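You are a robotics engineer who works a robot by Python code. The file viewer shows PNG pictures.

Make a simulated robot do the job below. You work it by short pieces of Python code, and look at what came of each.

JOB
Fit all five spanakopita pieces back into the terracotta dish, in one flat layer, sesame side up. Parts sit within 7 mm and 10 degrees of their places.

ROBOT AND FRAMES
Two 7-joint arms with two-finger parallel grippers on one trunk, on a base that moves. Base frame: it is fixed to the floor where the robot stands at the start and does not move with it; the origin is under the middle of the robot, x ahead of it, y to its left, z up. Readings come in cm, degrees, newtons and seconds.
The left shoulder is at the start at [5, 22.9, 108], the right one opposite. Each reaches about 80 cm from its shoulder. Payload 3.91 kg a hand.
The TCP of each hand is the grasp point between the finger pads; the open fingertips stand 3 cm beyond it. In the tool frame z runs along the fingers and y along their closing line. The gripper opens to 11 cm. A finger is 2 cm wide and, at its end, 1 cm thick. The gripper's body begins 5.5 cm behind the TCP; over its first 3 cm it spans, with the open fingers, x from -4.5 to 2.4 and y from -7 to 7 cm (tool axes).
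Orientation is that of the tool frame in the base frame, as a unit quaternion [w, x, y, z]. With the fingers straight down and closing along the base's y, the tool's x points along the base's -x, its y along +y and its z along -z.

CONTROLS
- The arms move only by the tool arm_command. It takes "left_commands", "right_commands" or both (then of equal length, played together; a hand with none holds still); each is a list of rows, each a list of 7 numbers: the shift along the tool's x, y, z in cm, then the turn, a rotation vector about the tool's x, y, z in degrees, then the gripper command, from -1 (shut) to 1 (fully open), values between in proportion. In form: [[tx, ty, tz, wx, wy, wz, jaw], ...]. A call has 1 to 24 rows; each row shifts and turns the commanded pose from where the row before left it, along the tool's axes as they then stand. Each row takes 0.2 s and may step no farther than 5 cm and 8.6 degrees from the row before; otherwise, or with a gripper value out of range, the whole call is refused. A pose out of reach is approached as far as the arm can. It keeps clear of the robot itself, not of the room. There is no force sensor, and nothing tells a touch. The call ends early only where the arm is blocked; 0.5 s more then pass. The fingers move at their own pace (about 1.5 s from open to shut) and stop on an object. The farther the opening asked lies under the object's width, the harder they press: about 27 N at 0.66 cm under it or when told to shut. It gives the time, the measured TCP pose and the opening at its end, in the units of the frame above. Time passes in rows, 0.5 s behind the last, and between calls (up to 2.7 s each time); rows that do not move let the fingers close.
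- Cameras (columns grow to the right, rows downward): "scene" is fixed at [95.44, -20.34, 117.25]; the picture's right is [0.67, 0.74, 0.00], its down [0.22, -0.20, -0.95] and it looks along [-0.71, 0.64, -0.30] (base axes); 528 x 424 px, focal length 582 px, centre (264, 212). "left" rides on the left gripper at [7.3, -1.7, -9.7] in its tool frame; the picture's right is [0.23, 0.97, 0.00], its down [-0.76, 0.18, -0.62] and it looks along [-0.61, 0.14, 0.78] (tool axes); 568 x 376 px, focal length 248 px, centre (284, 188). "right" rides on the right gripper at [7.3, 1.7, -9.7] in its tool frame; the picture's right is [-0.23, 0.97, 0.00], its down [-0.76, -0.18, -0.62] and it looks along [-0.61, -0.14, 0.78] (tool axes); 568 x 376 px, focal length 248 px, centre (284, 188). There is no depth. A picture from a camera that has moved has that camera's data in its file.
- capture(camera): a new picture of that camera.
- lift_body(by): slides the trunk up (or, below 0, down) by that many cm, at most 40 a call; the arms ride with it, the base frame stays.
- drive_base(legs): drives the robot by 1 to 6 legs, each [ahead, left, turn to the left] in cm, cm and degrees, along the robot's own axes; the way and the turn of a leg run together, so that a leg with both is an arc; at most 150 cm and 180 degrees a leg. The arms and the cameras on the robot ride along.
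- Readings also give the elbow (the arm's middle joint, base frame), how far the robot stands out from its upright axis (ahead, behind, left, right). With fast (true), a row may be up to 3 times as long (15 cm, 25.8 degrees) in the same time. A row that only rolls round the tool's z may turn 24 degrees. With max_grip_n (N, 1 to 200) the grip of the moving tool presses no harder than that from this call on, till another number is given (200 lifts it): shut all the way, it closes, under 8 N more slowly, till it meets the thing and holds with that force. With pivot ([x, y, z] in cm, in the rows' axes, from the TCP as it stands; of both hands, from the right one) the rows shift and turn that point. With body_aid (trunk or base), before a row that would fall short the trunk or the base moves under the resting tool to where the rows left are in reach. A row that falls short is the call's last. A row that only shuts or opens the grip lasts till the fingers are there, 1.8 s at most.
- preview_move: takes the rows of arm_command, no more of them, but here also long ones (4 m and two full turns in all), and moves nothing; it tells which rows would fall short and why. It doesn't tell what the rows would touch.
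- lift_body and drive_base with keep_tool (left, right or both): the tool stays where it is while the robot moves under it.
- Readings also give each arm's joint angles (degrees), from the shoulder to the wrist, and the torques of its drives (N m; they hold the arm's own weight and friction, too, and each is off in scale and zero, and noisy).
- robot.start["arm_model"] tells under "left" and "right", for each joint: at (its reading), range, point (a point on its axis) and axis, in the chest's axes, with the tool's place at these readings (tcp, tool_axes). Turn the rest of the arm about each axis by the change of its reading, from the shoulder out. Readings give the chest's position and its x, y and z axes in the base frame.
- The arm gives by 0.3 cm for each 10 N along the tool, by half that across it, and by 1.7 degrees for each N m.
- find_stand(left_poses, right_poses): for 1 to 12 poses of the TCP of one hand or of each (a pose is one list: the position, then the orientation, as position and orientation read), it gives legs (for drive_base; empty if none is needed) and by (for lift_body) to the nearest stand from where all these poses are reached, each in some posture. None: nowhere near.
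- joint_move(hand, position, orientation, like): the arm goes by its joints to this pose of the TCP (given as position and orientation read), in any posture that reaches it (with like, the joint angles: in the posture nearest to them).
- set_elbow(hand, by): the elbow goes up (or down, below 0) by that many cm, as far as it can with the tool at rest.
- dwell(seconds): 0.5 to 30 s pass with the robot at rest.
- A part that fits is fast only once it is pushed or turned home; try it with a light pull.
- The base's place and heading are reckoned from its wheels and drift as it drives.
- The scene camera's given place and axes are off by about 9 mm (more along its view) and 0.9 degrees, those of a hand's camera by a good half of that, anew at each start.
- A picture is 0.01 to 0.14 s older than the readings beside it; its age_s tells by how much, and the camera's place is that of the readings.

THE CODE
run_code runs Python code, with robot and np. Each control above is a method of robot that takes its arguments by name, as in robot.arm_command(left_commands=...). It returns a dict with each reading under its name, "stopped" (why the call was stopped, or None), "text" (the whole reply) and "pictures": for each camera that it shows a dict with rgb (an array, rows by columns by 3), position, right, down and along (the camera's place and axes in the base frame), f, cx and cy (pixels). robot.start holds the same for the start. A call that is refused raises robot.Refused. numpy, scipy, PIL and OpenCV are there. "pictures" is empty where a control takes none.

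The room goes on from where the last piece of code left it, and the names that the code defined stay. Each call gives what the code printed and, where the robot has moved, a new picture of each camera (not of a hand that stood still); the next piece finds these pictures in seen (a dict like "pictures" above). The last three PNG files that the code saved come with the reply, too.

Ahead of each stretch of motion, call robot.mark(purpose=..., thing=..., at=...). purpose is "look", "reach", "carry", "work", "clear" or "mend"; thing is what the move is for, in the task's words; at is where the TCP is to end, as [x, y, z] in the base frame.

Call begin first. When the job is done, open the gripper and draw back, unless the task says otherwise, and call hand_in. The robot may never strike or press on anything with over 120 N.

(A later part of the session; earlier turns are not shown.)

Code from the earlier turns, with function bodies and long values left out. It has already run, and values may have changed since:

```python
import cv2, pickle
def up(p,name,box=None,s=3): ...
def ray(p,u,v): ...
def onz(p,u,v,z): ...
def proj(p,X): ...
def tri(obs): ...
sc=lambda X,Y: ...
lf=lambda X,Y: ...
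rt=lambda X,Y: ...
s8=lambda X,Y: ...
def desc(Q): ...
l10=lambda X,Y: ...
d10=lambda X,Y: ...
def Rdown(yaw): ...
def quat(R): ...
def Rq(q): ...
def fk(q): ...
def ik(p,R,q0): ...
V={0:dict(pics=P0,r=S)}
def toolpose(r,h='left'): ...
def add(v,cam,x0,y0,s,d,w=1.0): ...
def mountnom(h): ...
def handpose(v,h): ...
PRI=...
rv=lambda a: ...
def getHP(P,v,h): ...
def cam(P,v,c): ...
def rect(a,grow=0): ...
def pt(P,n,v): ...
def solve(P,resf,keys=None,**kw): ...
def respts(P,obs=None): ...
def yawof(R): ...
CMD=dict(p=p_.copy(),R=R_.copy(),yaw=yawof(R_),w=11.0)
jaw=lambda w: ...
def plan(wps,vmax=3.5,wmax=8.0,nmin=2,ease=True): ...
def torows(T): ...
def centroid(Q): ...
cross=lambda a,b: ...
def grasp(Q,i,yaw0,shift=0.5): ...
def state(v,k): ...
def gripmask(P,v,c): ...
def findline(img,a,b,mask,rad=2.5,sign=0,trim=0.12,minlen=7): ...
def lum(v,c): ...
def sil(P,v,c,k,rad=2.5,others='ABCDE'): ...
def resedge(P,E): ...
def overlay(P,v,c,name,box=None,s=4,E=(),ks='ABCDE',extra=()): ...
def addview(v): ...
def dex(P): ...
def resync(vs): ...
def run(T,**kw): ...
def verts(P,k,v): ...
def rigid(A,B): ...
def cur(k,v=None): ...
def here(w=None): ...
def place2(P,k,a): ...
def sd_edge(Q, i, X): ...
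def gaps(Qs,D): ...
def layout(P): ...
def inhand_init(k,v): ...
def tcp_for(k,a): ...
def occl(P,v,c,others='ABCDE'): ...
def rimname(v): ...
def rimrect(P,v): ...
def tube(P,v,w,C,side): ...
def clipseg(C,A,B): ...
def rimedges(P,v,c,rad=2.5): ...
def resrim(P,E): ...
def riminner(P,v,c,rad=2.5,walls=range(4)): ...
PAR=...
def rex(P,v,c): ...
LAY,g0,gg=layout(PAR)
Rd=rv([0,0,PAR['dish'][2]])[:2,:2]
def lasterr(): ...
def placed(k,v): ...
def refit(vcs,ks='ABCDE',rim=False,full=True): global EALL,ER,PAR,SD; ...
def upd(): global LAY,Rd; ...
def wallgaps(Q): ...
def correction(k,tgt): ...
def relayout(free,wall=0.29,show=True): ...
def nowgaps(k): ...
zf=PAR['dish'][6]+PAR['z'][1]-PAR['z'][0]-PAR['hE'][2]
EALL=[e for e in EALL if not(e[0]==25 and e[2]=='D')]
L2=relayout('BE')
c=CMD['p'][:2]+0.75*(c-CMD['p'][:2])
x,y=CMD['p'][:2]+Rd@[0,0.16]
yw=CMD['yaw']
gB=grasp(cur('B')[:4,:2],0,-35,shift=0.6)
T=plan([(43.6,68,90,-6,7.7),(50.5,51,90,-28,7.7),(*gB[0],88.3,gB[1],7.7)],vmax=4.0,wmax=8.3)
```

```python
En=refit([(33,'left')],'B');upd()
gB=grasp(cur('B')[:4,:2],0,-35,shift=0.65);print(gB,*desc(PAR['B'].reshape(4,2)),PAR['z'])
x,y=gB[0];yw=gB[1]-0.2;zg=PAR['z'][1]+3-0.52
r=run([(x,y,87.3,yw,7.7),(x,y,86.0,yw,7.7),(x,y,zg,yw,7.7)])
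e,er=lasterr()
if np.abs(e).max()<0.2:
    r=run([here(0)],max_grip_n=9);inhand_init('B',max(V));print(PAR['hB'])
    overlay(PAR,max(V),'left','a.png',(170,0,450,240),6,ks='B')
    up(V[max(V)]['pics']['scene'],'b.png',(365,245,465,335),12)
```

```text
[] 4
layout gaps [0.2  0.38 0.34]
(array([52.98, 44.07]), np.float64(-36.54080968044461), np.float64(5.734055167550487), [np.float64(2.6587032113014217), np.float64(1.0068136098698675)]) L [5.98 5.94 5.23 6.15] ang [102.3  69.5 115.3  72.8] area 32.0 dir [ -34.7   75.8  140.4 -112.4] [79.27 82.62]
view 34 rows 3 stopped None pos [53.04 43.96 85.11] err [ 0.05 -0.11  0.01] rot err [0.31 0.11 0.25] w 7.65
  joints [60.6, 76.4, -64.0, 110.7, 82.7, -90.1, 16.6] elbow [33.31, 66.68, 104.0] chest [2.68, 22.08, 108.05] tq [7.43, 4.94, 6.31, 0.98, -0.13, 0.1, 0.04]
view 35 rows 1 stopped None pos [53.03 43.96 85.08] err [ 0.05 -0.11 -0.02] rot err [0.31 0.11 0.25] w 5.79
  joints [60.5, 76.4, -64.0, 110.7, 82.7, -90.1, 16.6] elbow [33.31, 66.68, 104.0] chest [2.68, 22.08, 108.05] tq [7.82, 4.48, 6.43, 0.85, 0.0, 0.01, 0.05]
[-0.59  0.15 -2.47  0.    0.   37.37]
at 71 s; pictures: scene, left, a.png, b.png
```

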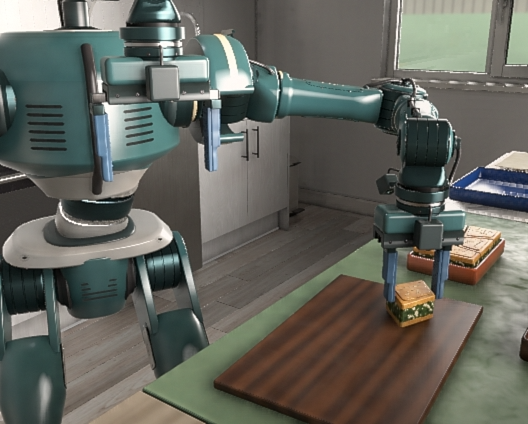

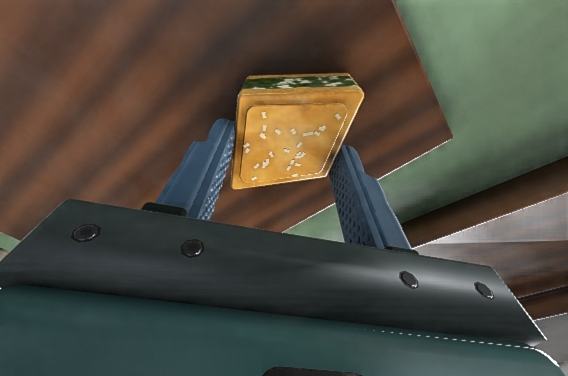

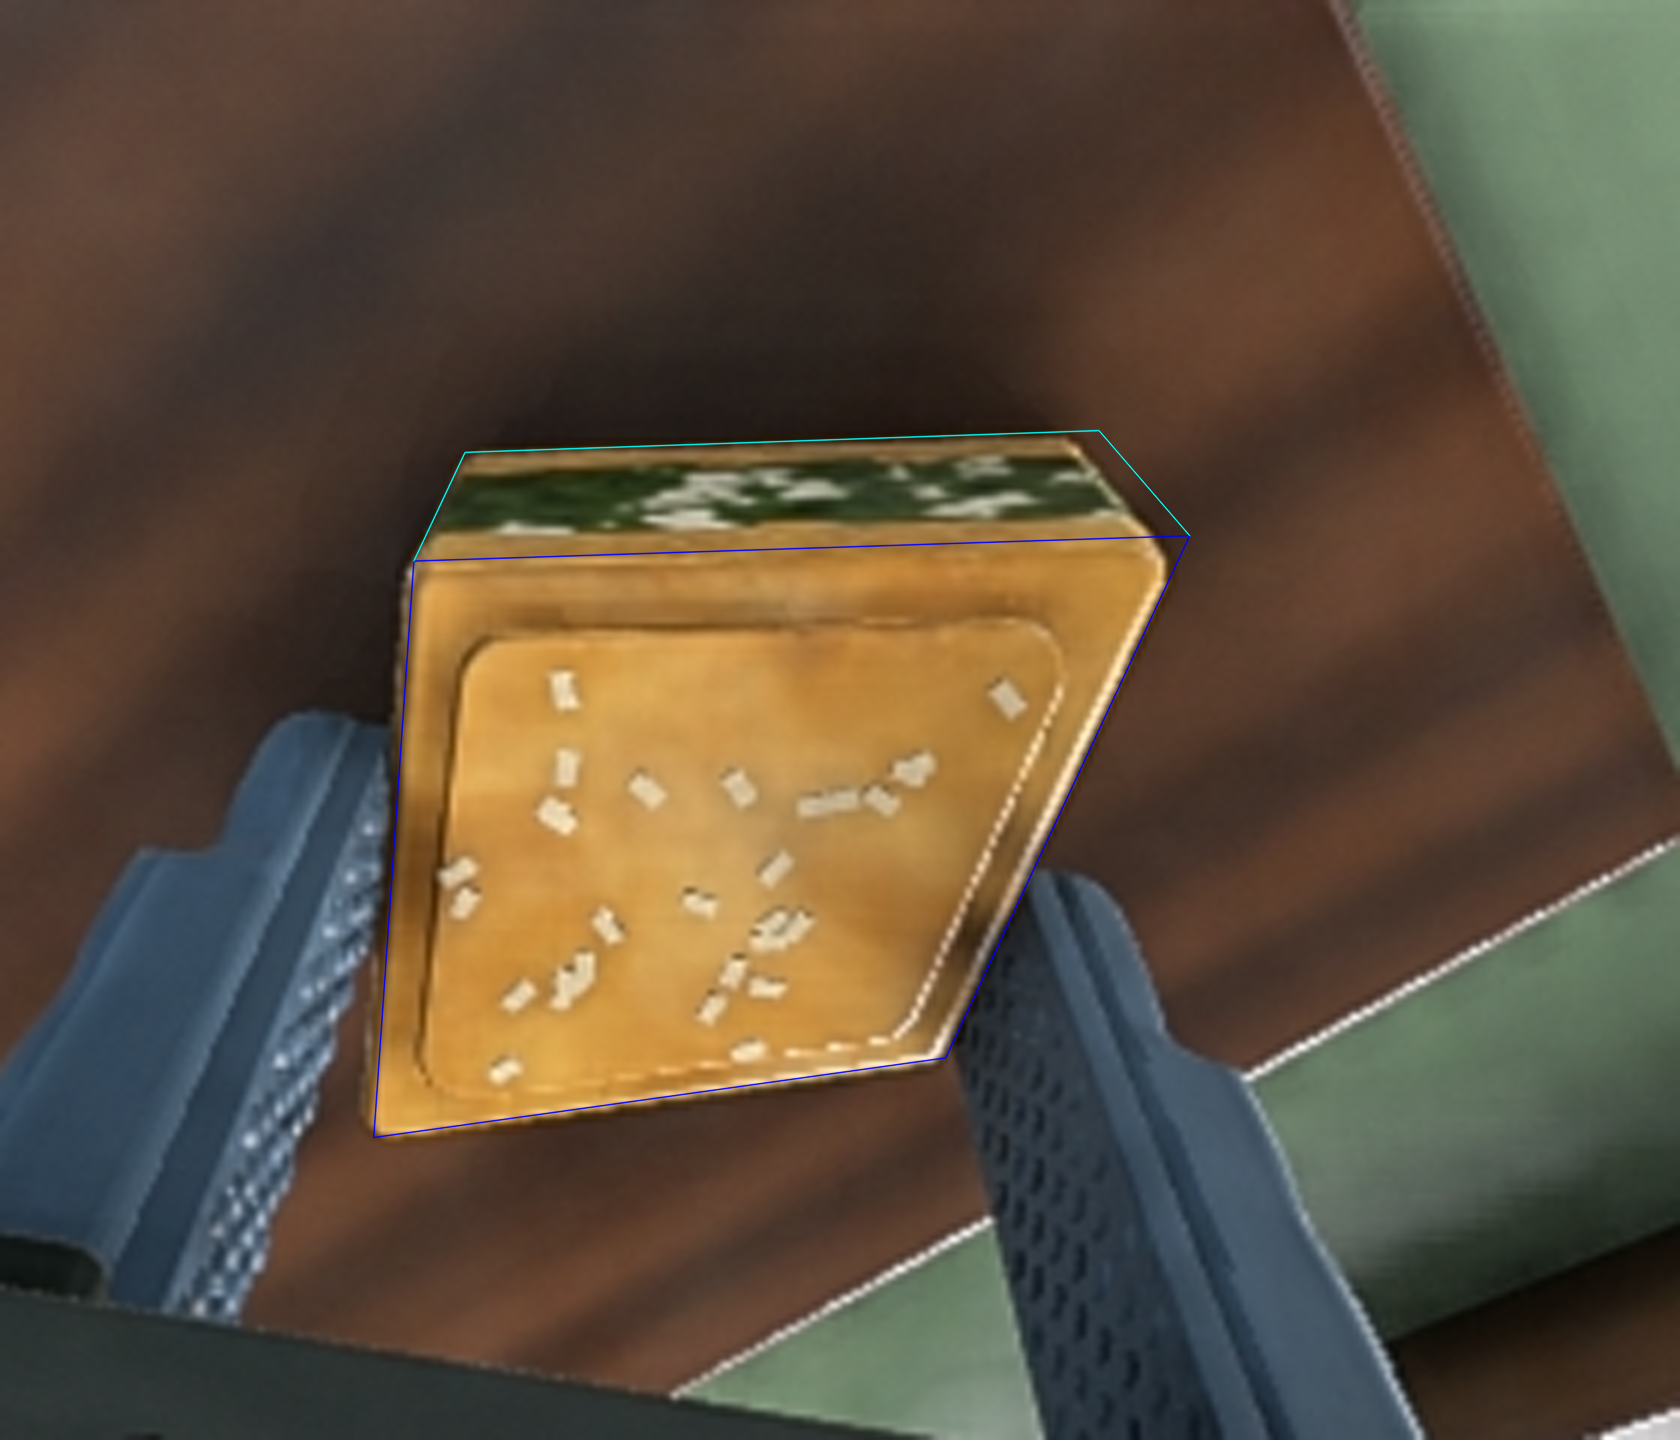

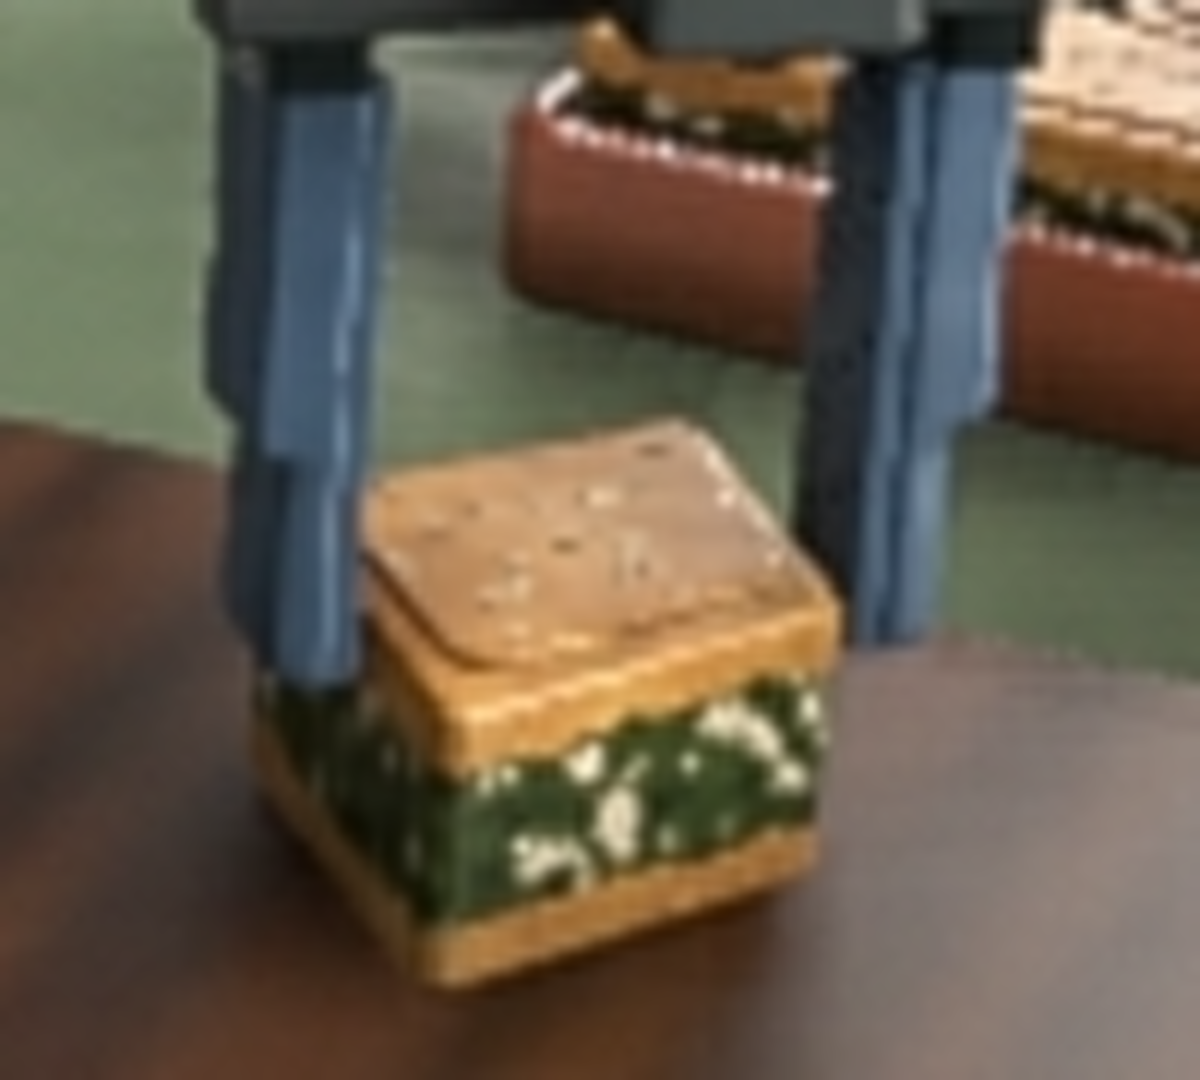

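```python
En=refit([(34,'left'),(35,'left')],'B');upd()
L2=relayout('B',wall=0.3);print(L2,PAR['hB'])
c,yw=tcp_for('B',L2['B']);print(c,yw)
robot.mark(purpose="carry",thing="spanakopita piece (last side piece)",at=[float(c[0]),float(c[1]),85.4])
x,y=CMD['p'][:2];y0=CMD['yaw']
r=run([(x,y,85.7,y0,0),(x,y,86.8,y0,0)])
a=V[35]['pics']['left']['rgb'][95:175,250:330].astype(np.float32).mean(2);b=V[36]['pics']['left']['rgb'][95:175,250:330].astype(np.float32).mean(2)
sh=cv2.phaseCorrelate(a,b,cv2.createHanningWindow(a.shape[::-1],cv2.CV_32F));print('in-hand image shift',sh)
if abs(r['left_grip_width']-5.79)<0.1 and np.hypot(*sh[0])<1.0:
    T=plan([(52.3,46,89.3,y0+3,0),(49.5,53,90.5,y0+13,0),(45.2,65,90.5,yw-4,0),(*c,89.7,yw,0),(*c,88.7,yw,0)],vmax=2.8)
    r=run(T)
    overlay(PAR,37,'left','a.png',(100,0,480,240),4,ks='ABCDE',extra=dex(PAR)[:1])
    up(V[37]['pics']['scene'],'b.png',(395,200,528,295),11)
```

```text
[((34, 'left', 'B', np.int32(3), np.int32(2)), [1.1, 1.5]), ((35, 'left', 'B', np.int32(1), np.int32(0)), [-0.2, 1.6])] 8
layout gaps [0.2  0.39 0.35]
{'CB': [0.31, 0.32], 'CD': [0.28, 0.27], 'BD': [0.3, 0.32], 'BE': [0.32, 0.33], 'DA': [0.36, 0.31], 'AE': [0.26, 0.32], 'Cw0': [0.29, 0.34], 'Cw1': [0.29, 0.3], 'Cw3': [0.38, 0.4], 'Dw1': [0.32, 0.31], 'Aw1': [0.29, 0.28], 'Aw2': [0.26, 0.23], 'Ew2': [0.21, 0.21], 'Ew3': [0.3, 0.31], 'Bw3': [0.26, 0.24]}
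{'B': array([43.2 , 69.64, 33.7 ])} [-0.52  0.14 -2.53 -0.09 -0.07 37.41]
[43.71 69.47] -3.7176775695194735
view 36 rows 2 stopped None pos [53.06 44.05 86.75] err [ 0.08 -0.02 -0.05] rot err [0.22 0.03 0.24] w 5.77
  joints [62.0, 76.6, -62.7, 111.0, 84.0, -92.5, 16.7] elbow [33.59, 66.59, 104.95] chest [2.69, 22.08, 108.05] tq [8.52, 3.89, 6.89, 0.94, -0.02, -0.06, 0.08]
in-hand image shift ((-0.03280341607335657, -0.03701751555090027), 1.0066307586431504)
view 37 rows 12 stopped None pos [43.68 69.5  88.54] err [-0.03  0.03 -0.16] rot err [ 0.11 -0.2   0.13] w 5.77
  joints [65.3, 118.4, -77.4, 106.9, 98.2, -77.7, 5.9] elbow [14.13, 72.1, 113.75] chest [2.67, 22.17, 107.83] tq [-0.35, 5.08, 6.68, -0.45, -0.13, -0.02, 0.1]
at 74 s; pictures: scene, left, a.png, b.png
```

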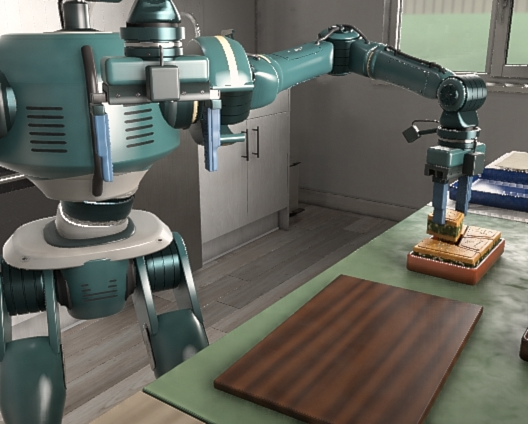

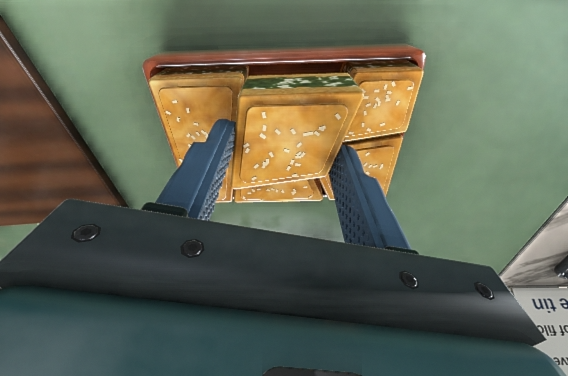

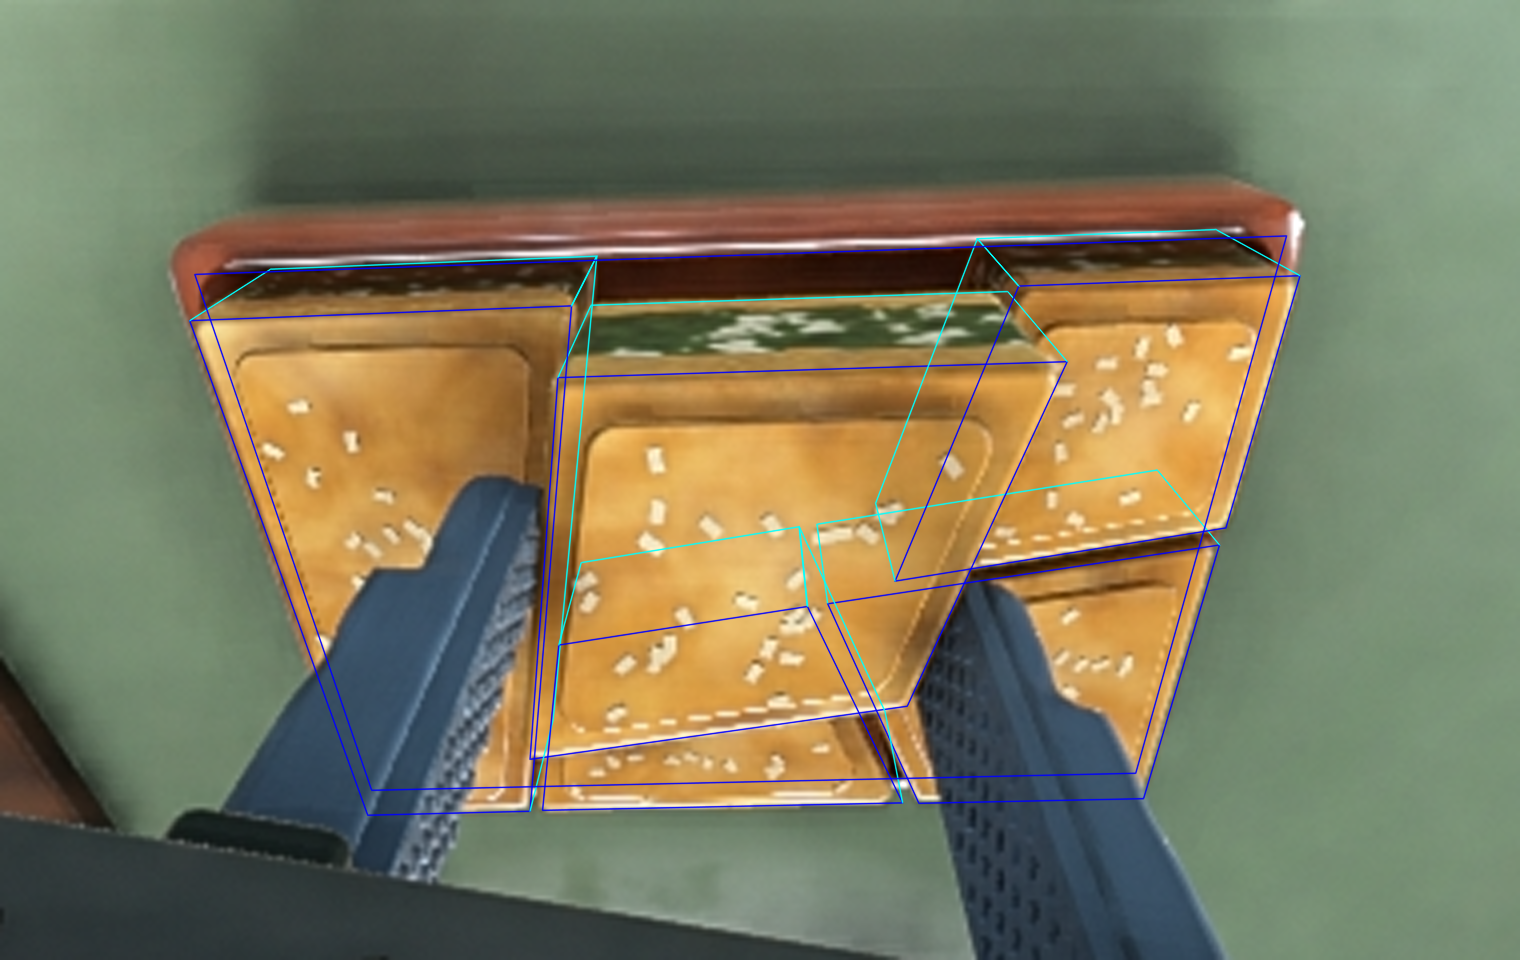

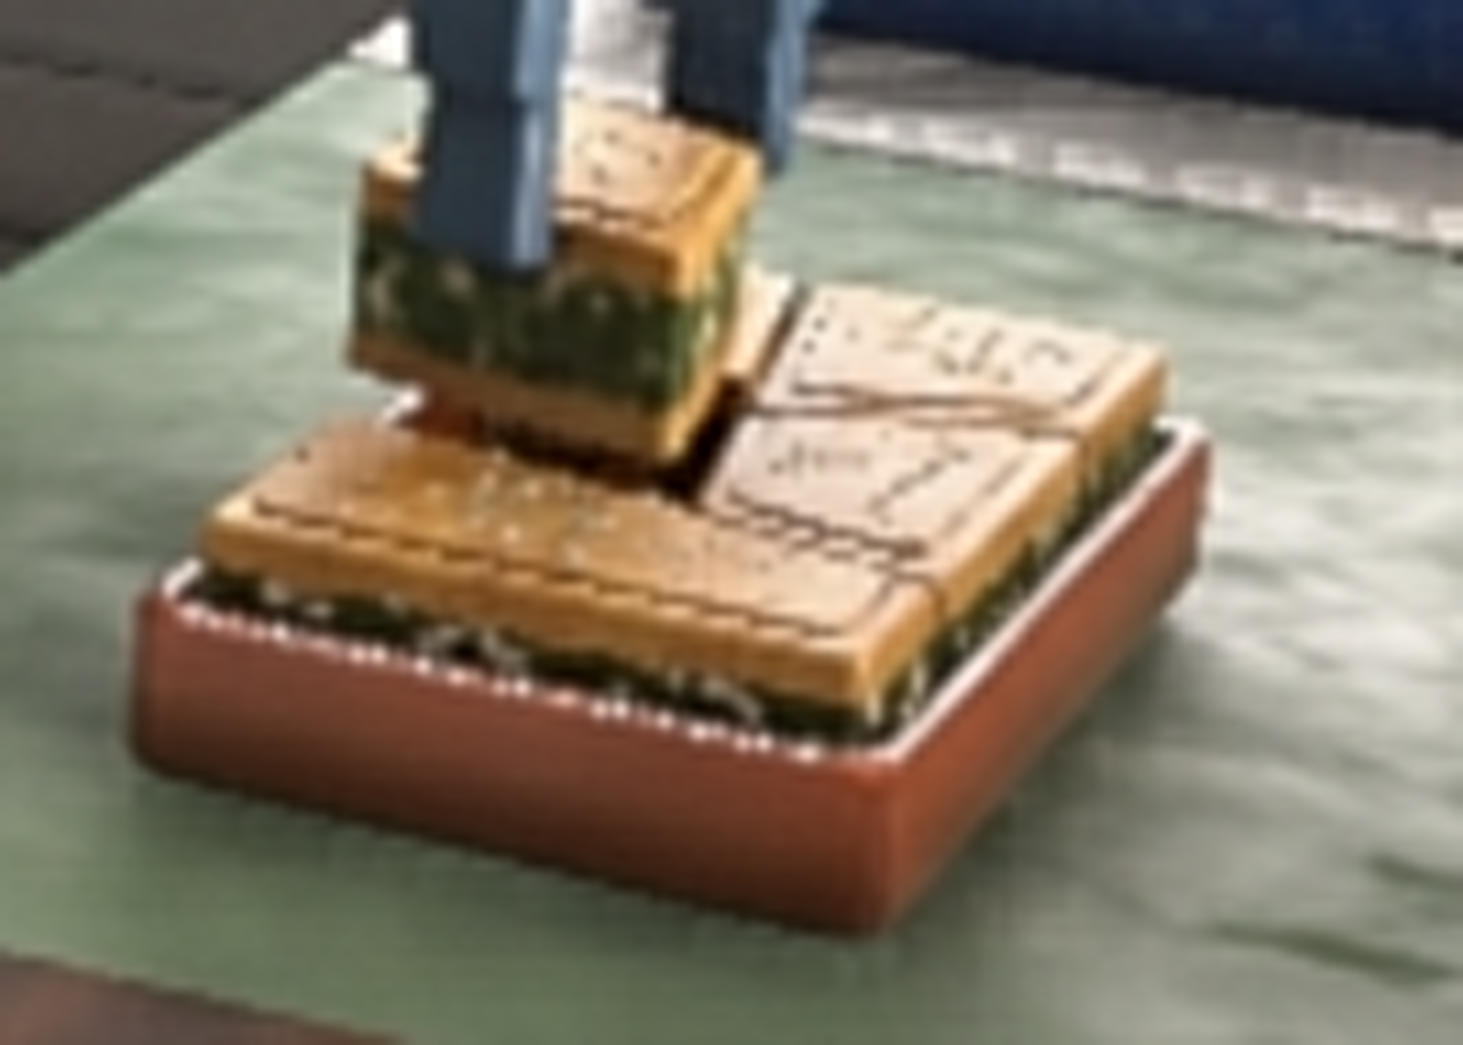

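```python
c,yw=correction('B',L2['B']);nowgaps('B')
c=CMD['p'][:2]+0.5*(c-CMD['p'][:2]);yw=0.5*(yw+CMD['yaw'])
r=run([(*c,88.3,yw,0),(*c,87.7,yw,0),(*c,87.0,yw,0),(*c,86.3,yw,0),(*c,85.8,yw,0),(*c,85.52,yw,0)])
nowgaps('B')
overlay(PAR,38,'left','a.png',(100,0,480,240),4,ks='B',extra=dex(PAR)[:1])
up(V[38]['pics']['scene'],'b.png',(395,200,528,295),11)
```

```text
now [43.19 69.68 33.83] tgt [43.2  69.64 33.7 ] shift [ 0.01 -0.04] dyaw -0.13316558214052066 wall gaps now [5.31 4.85 4.68 0.24] then [5.26 4.85 4.71 0.24]
{'CB': [0.34, 0.37], 'BD': [0.3, 0.31], 'BE': [0.29, 0.28], 'Bw3': [0.25, 0.24]} bottom z [82.64 82.67 82.66 82.64]
view 38 rows 6 stopped None pos [43.65 69.37 85.53] err [-0.06 -0.07  0.01] rot err [ 0.18 -0.11  0.17] w 5.77
  joints [64.1, 116.9, -82.0, 106.7, 96.7, -72.1, 6.5] elbow [15.01, 72.2, 113.68] chest [2.66, 22.16, 107.83] tq [0.17, 5.23, 6.26, -0.88, -0.02, 0.04, -0.01]
{'CB': [0.23, 0.25], 'BD': [0.37, 0.38], 'BE': [0.41, 0.41], 'Bw3': [0.2, 0.19]} bottom z [79.63 79.65 79.66 79.64]
at 76 s; pictures: scene, left, a.png, b.png
```

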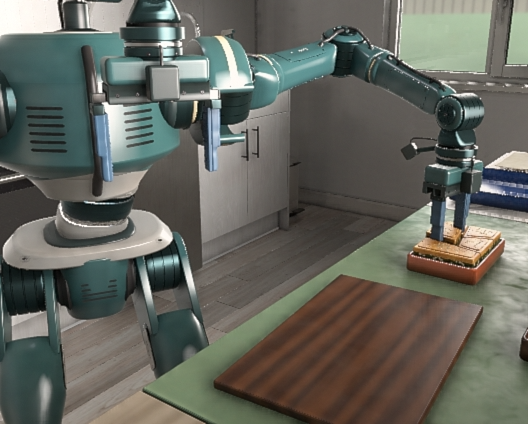

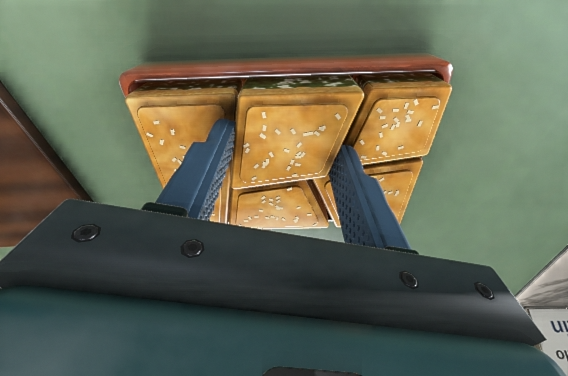

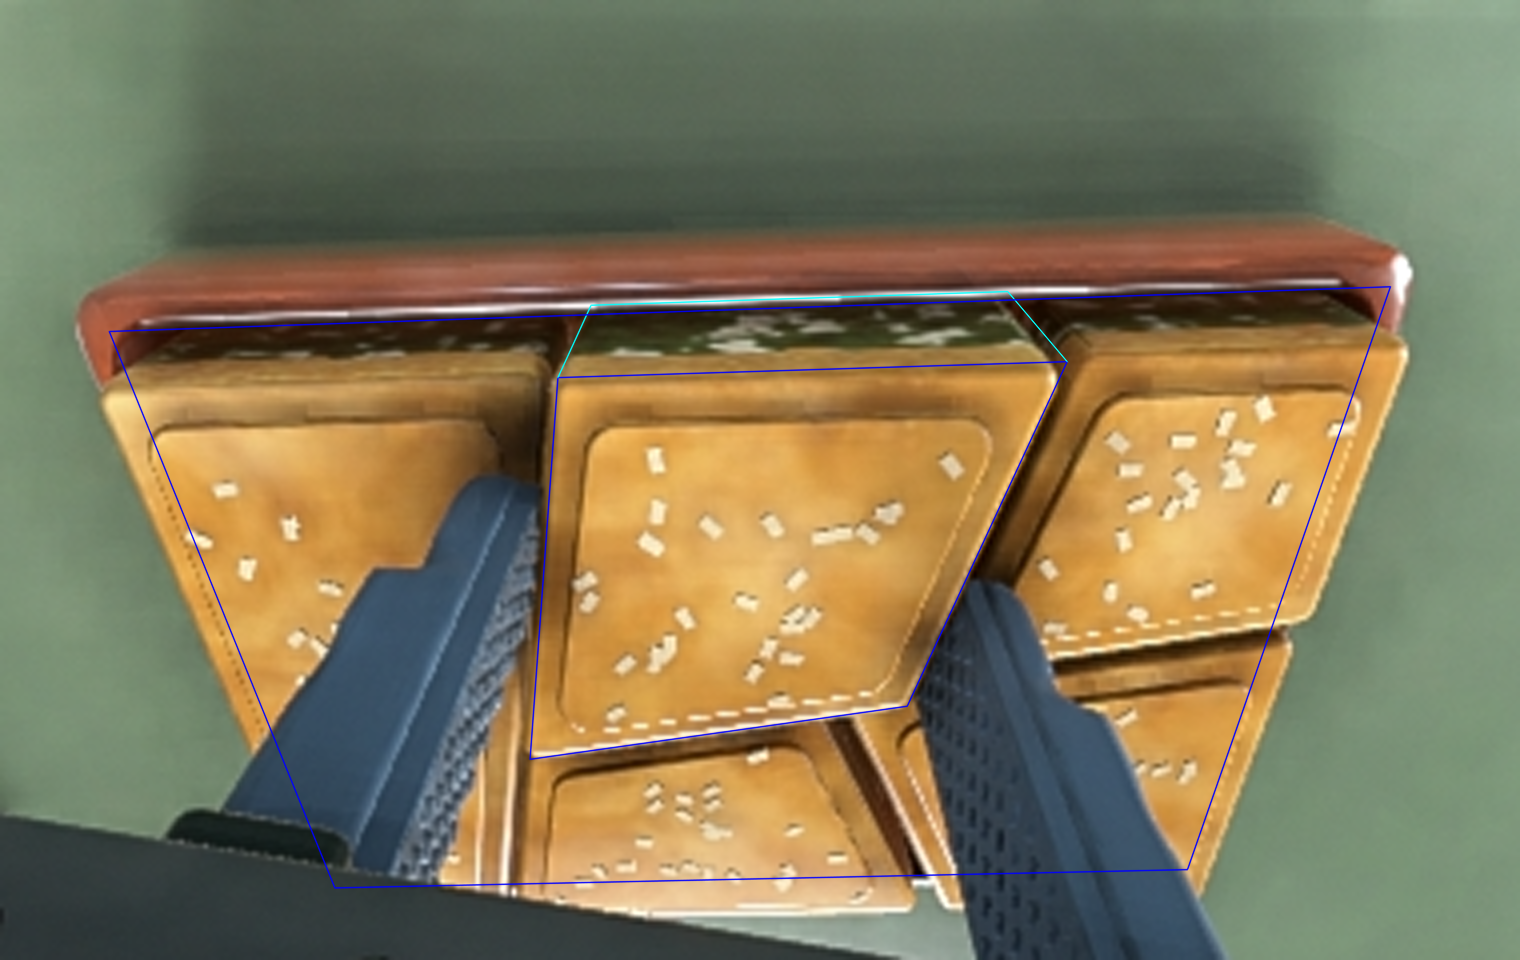

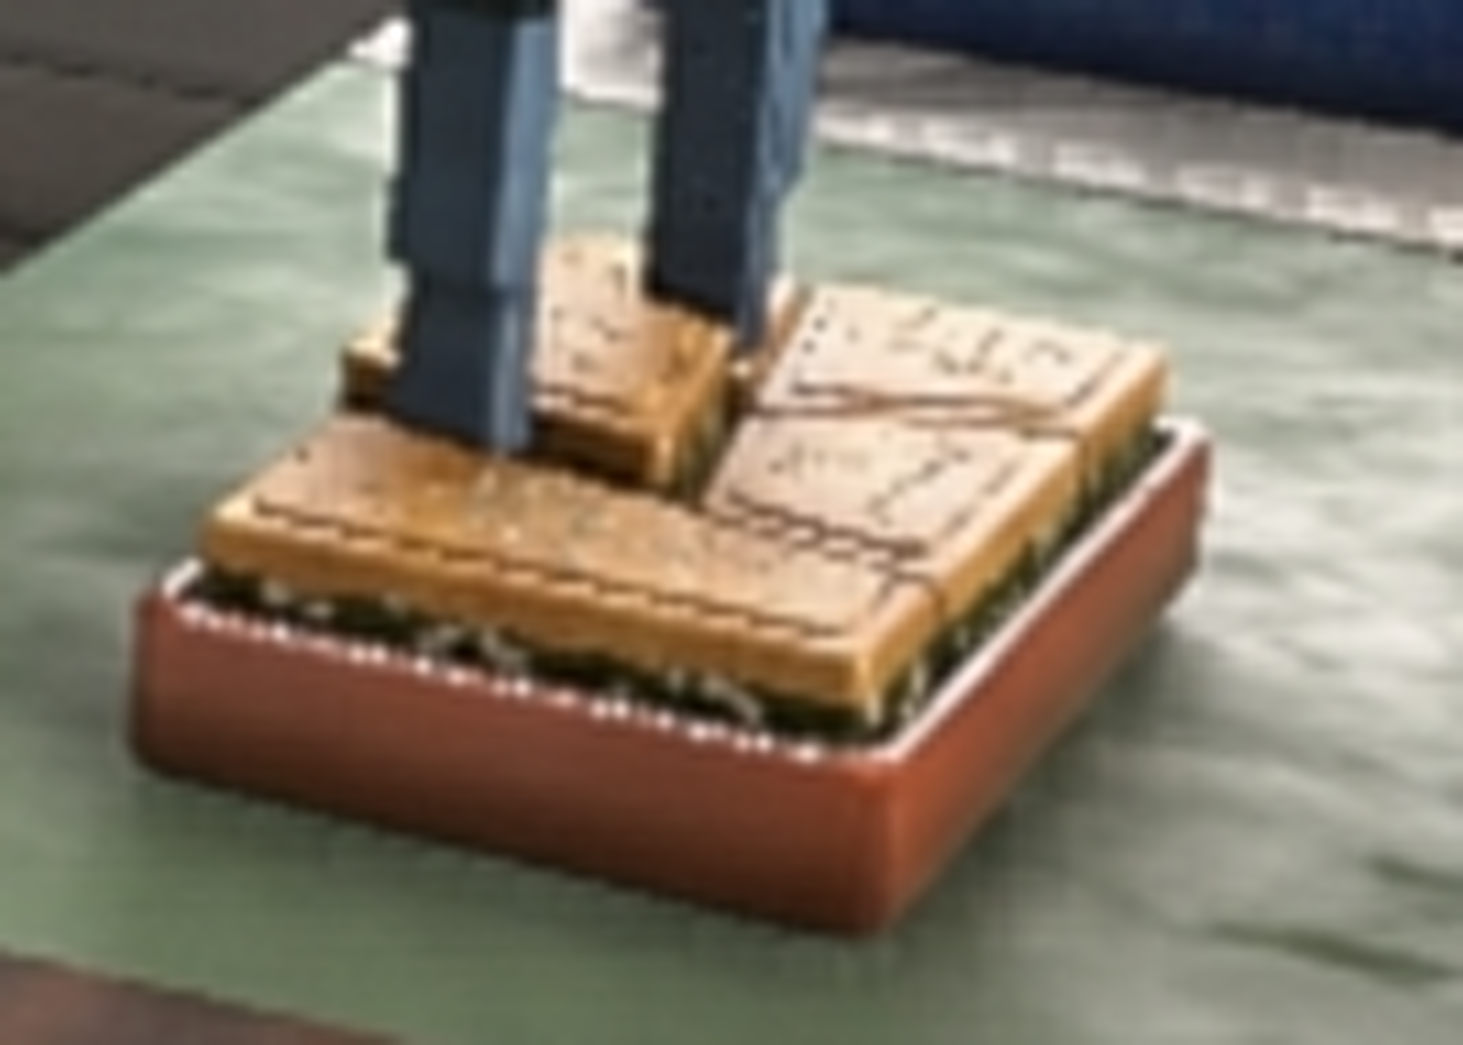

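```python
x,y=CMD['p'][:2];yw=CMD['yaw']
robot.mark(purpose="clear",thing="spanakopita piece (last side piece)",at=[42.0,69.2,97.0])
r=run([(x,y,85.52,yw,6.7),(x,y,86.6,yw,6.7),(x,y,88.8,yw,8.0),(x-.4,y,91.8,yw,11),(x-1.1,y-.1,95,yw,11),(42.0,69.2,97,yw,11)])
placed('B',39);PRI['dB']=(PAR['dB'].copy(),[.3,.3,3.])
overlay(PAR,39,'left','a.png',(190,40,400,180),8,ks='',extra=[(cur(k)[:4],(0,0,255)) for k in 'ABCDE'])
up(V[39]['pics']['scene'],'b.png',(395,200,528,295),11)
up(V[39]['pics']['left'],'c.png',(190,40,400,180),8)
```

```text
view 39 rows 6 stopped None pos [42.09 69.2  96.98] err [ 0.09  0.   -0.02] rot err [-0.   -0.    0.22] w 11.01
  joints [66.4, 122.5, -64.0, 108.0, 103.6, -91.6, 5.3] elbow [12.05, 71.92, 114.63] chest [2.67, 22.16, 107.79] tq [-1.0, 4.62, 6.48, -1.33, -0.06, -0.04, 0.03]
at 78 s; pictures: scene, left, a.png, b.png, c.png
```

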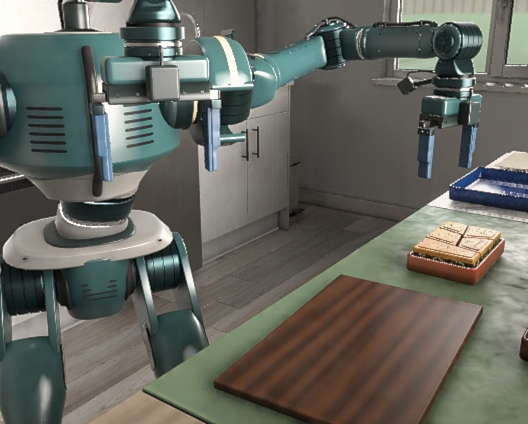

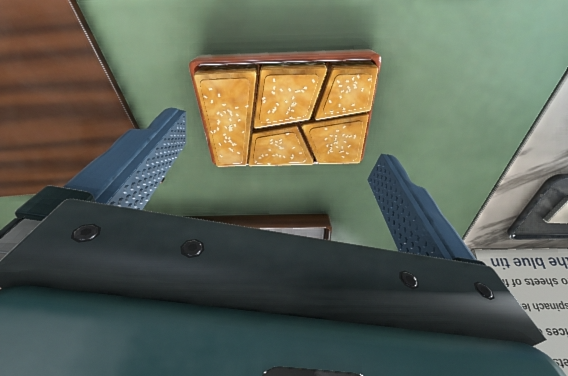

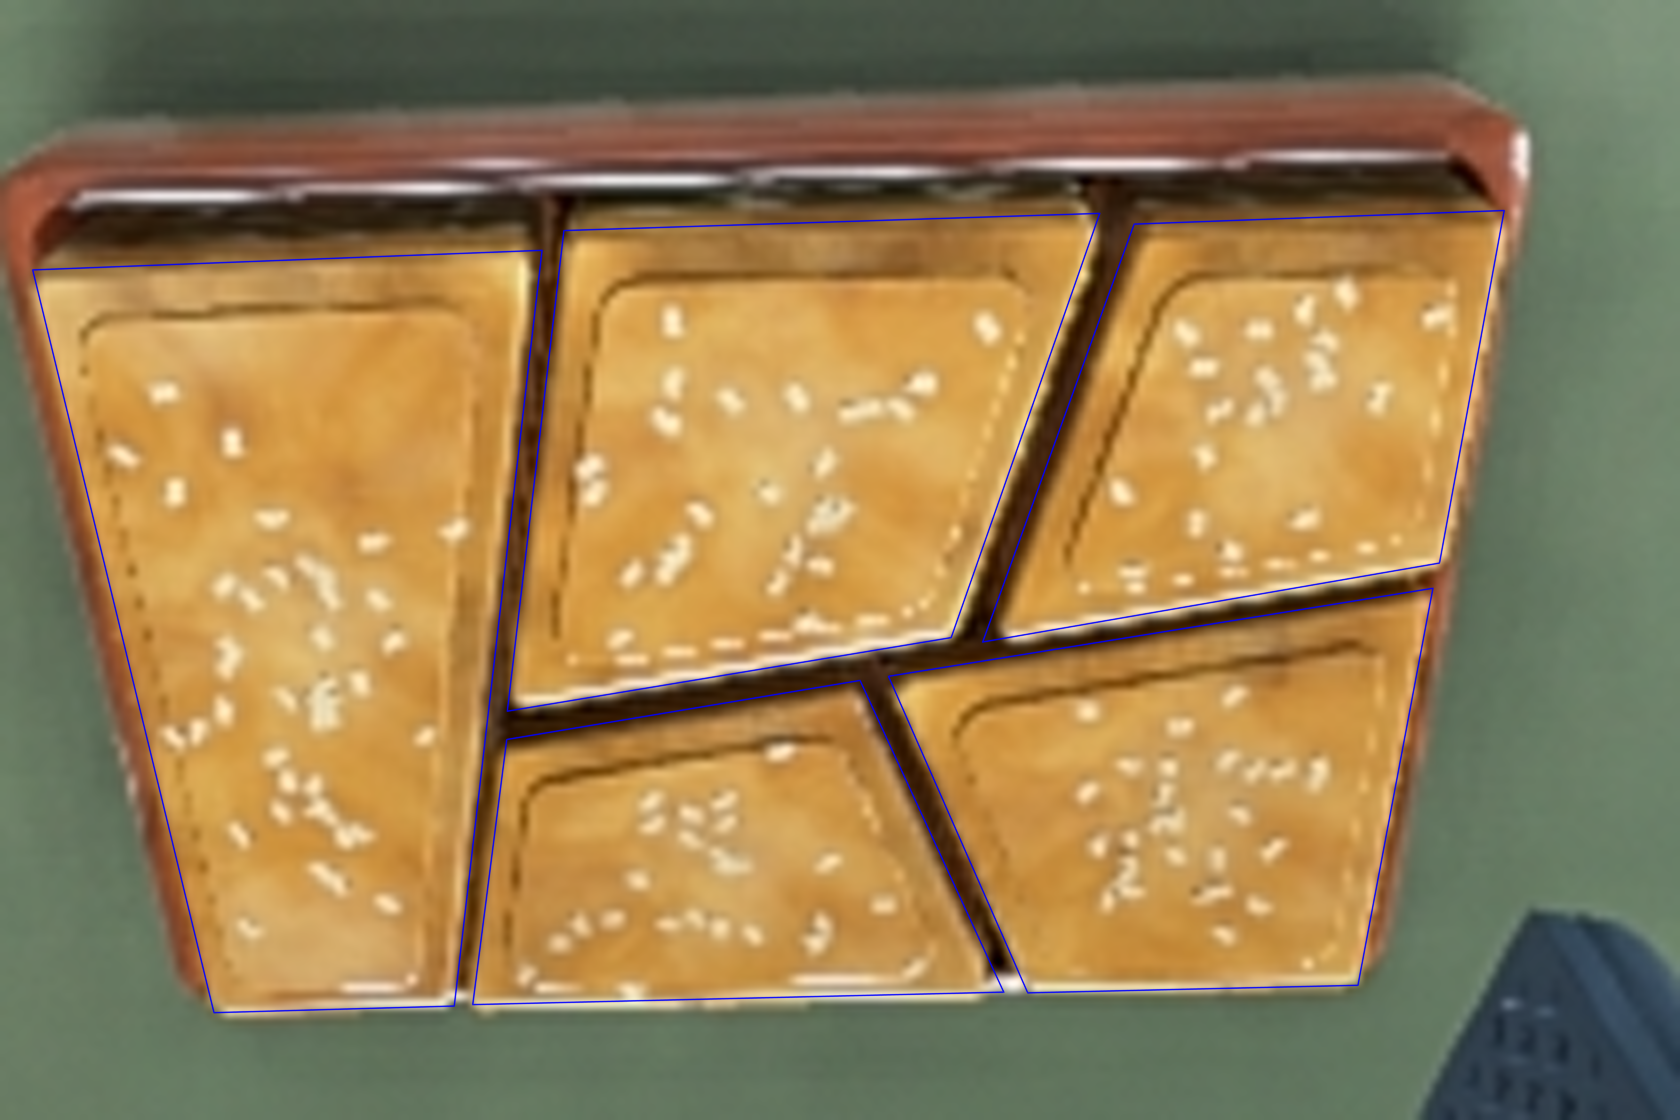

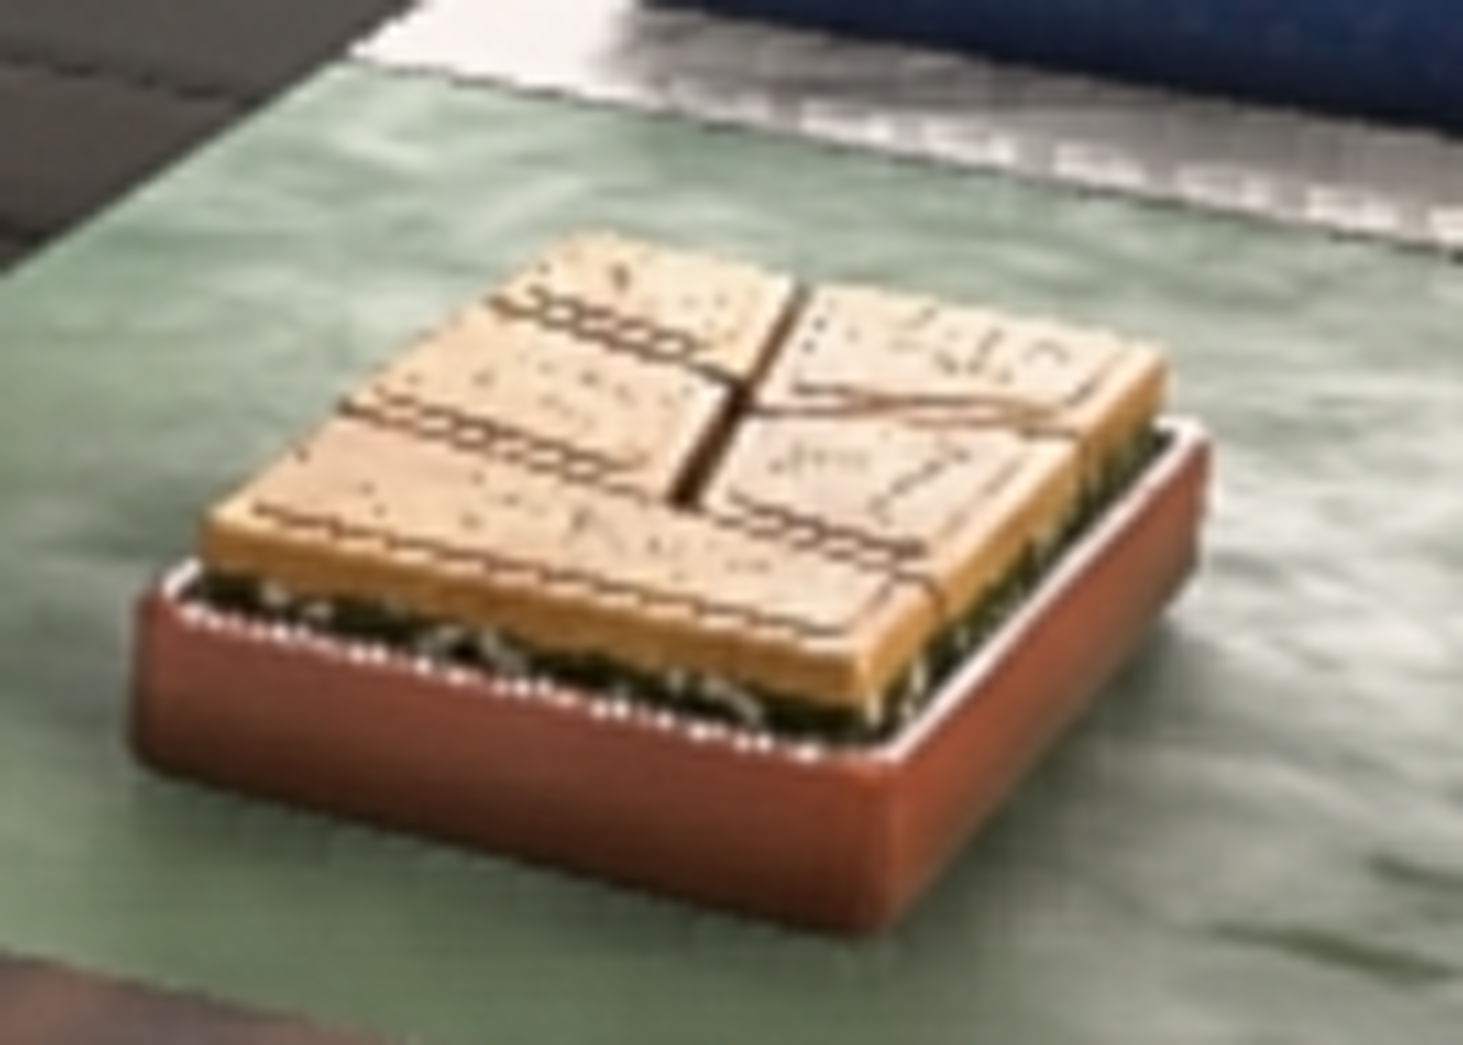

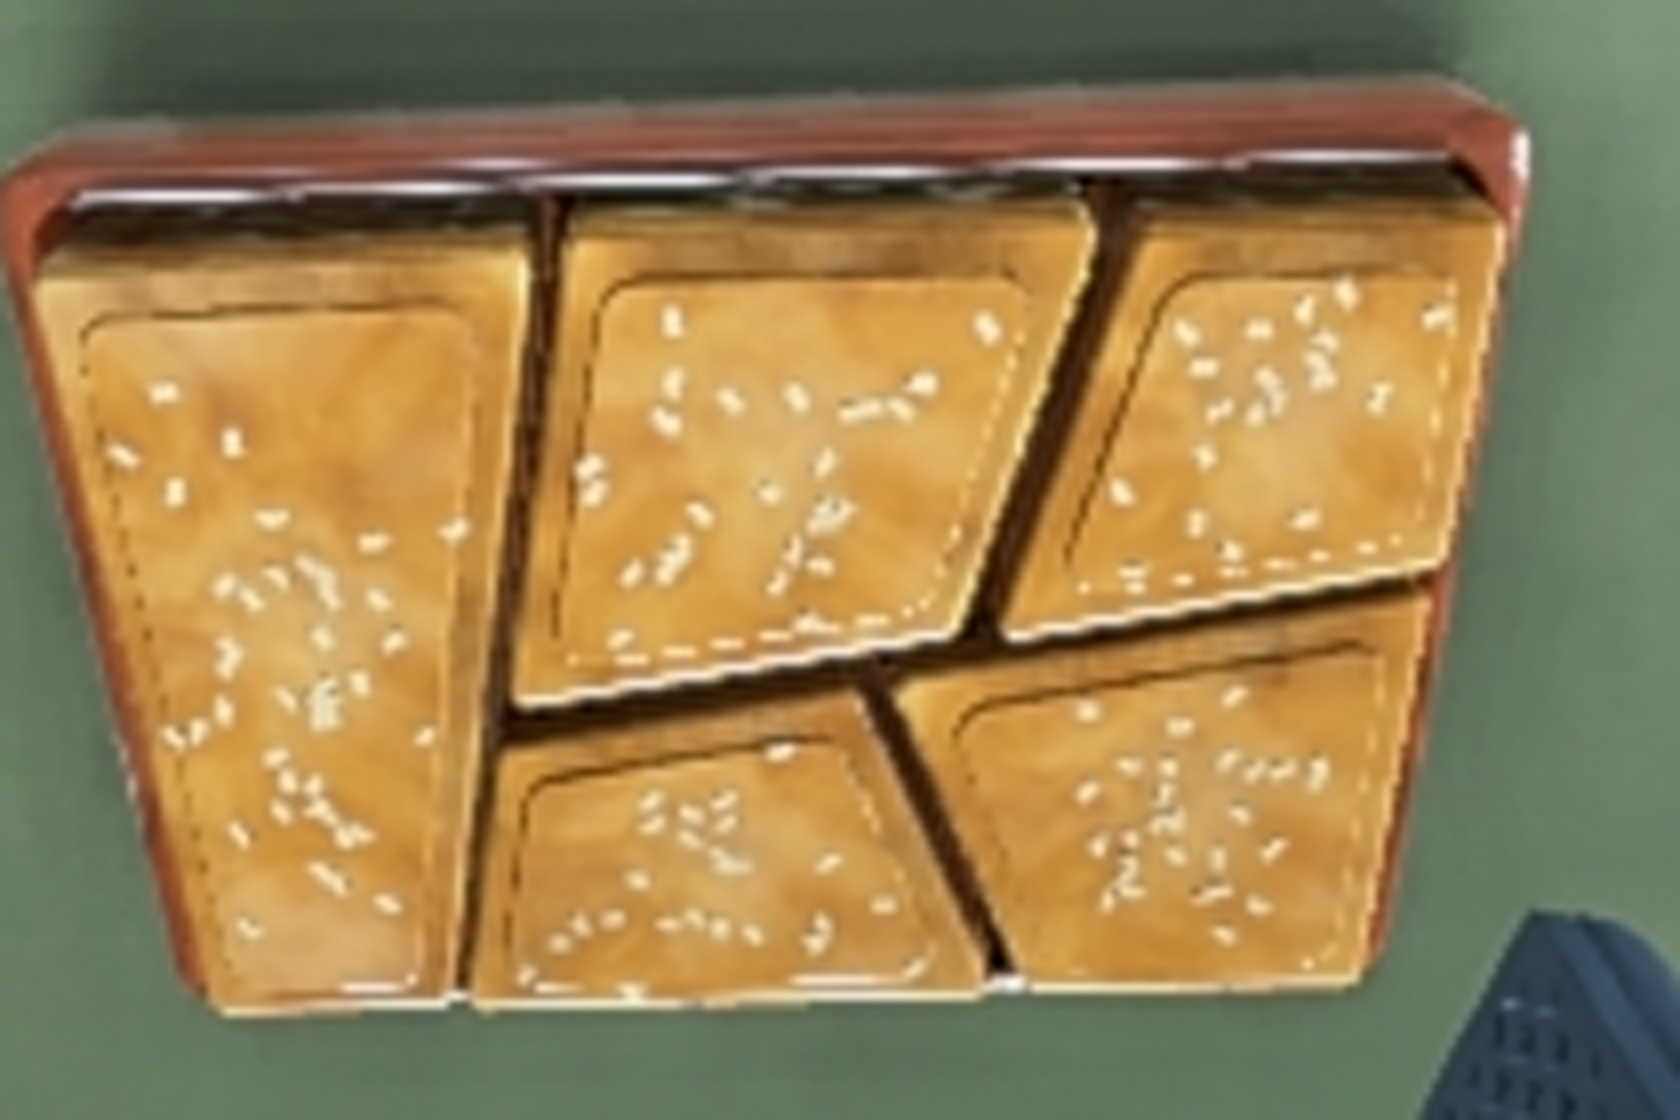

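```python
C=cam(PAR,39,'left');img=lum(39,'left');m=np.zeros(img.shape,np.uint8)
for k in 'ABCDE':
    X=cur(k)[:4];U=proj(C,X);Es=[]
    for i in range(4):
        j=(i+1)%4;a,b=U[i],U[j];d=(b-a)/np.linalg.norm(b-a);n=np.array([d[1],-d[0]])
        f=findline(img,a,b,m,1.8,sign=-1 if n@(U.mean(0)-a)<0 else 1)
        if f: Es.append((39,'left',k,i,j,f[0],f[1]))
    PRI['d'+k]=(PAR['d'+k].copy(),[.3,.3,3.])
    Pk,_=solve(PAR,lambda P:resedge(P,Es),keys=['d'+k])
    d=Pk['d'+k]-LAY[k];print(k,len(Es),'offset mm',round(10*np.hypot(*d[:2]),1),'deg',round((d[2]+180)%360-180,1))
```

```text
A 4 offset mm 2.0 deg -0.2
B 3 offset mm 1.0 deg -0.9
C 4 offset mm 1.4 deg 0.9
D 4 offset mm 1.5 deg 0.2
E 3 offset mm 2.9 deg 0.2
at 78 s; pictures: none, as the robot has not moved
```

Request:
hand_in()

```text
Handed in.
```

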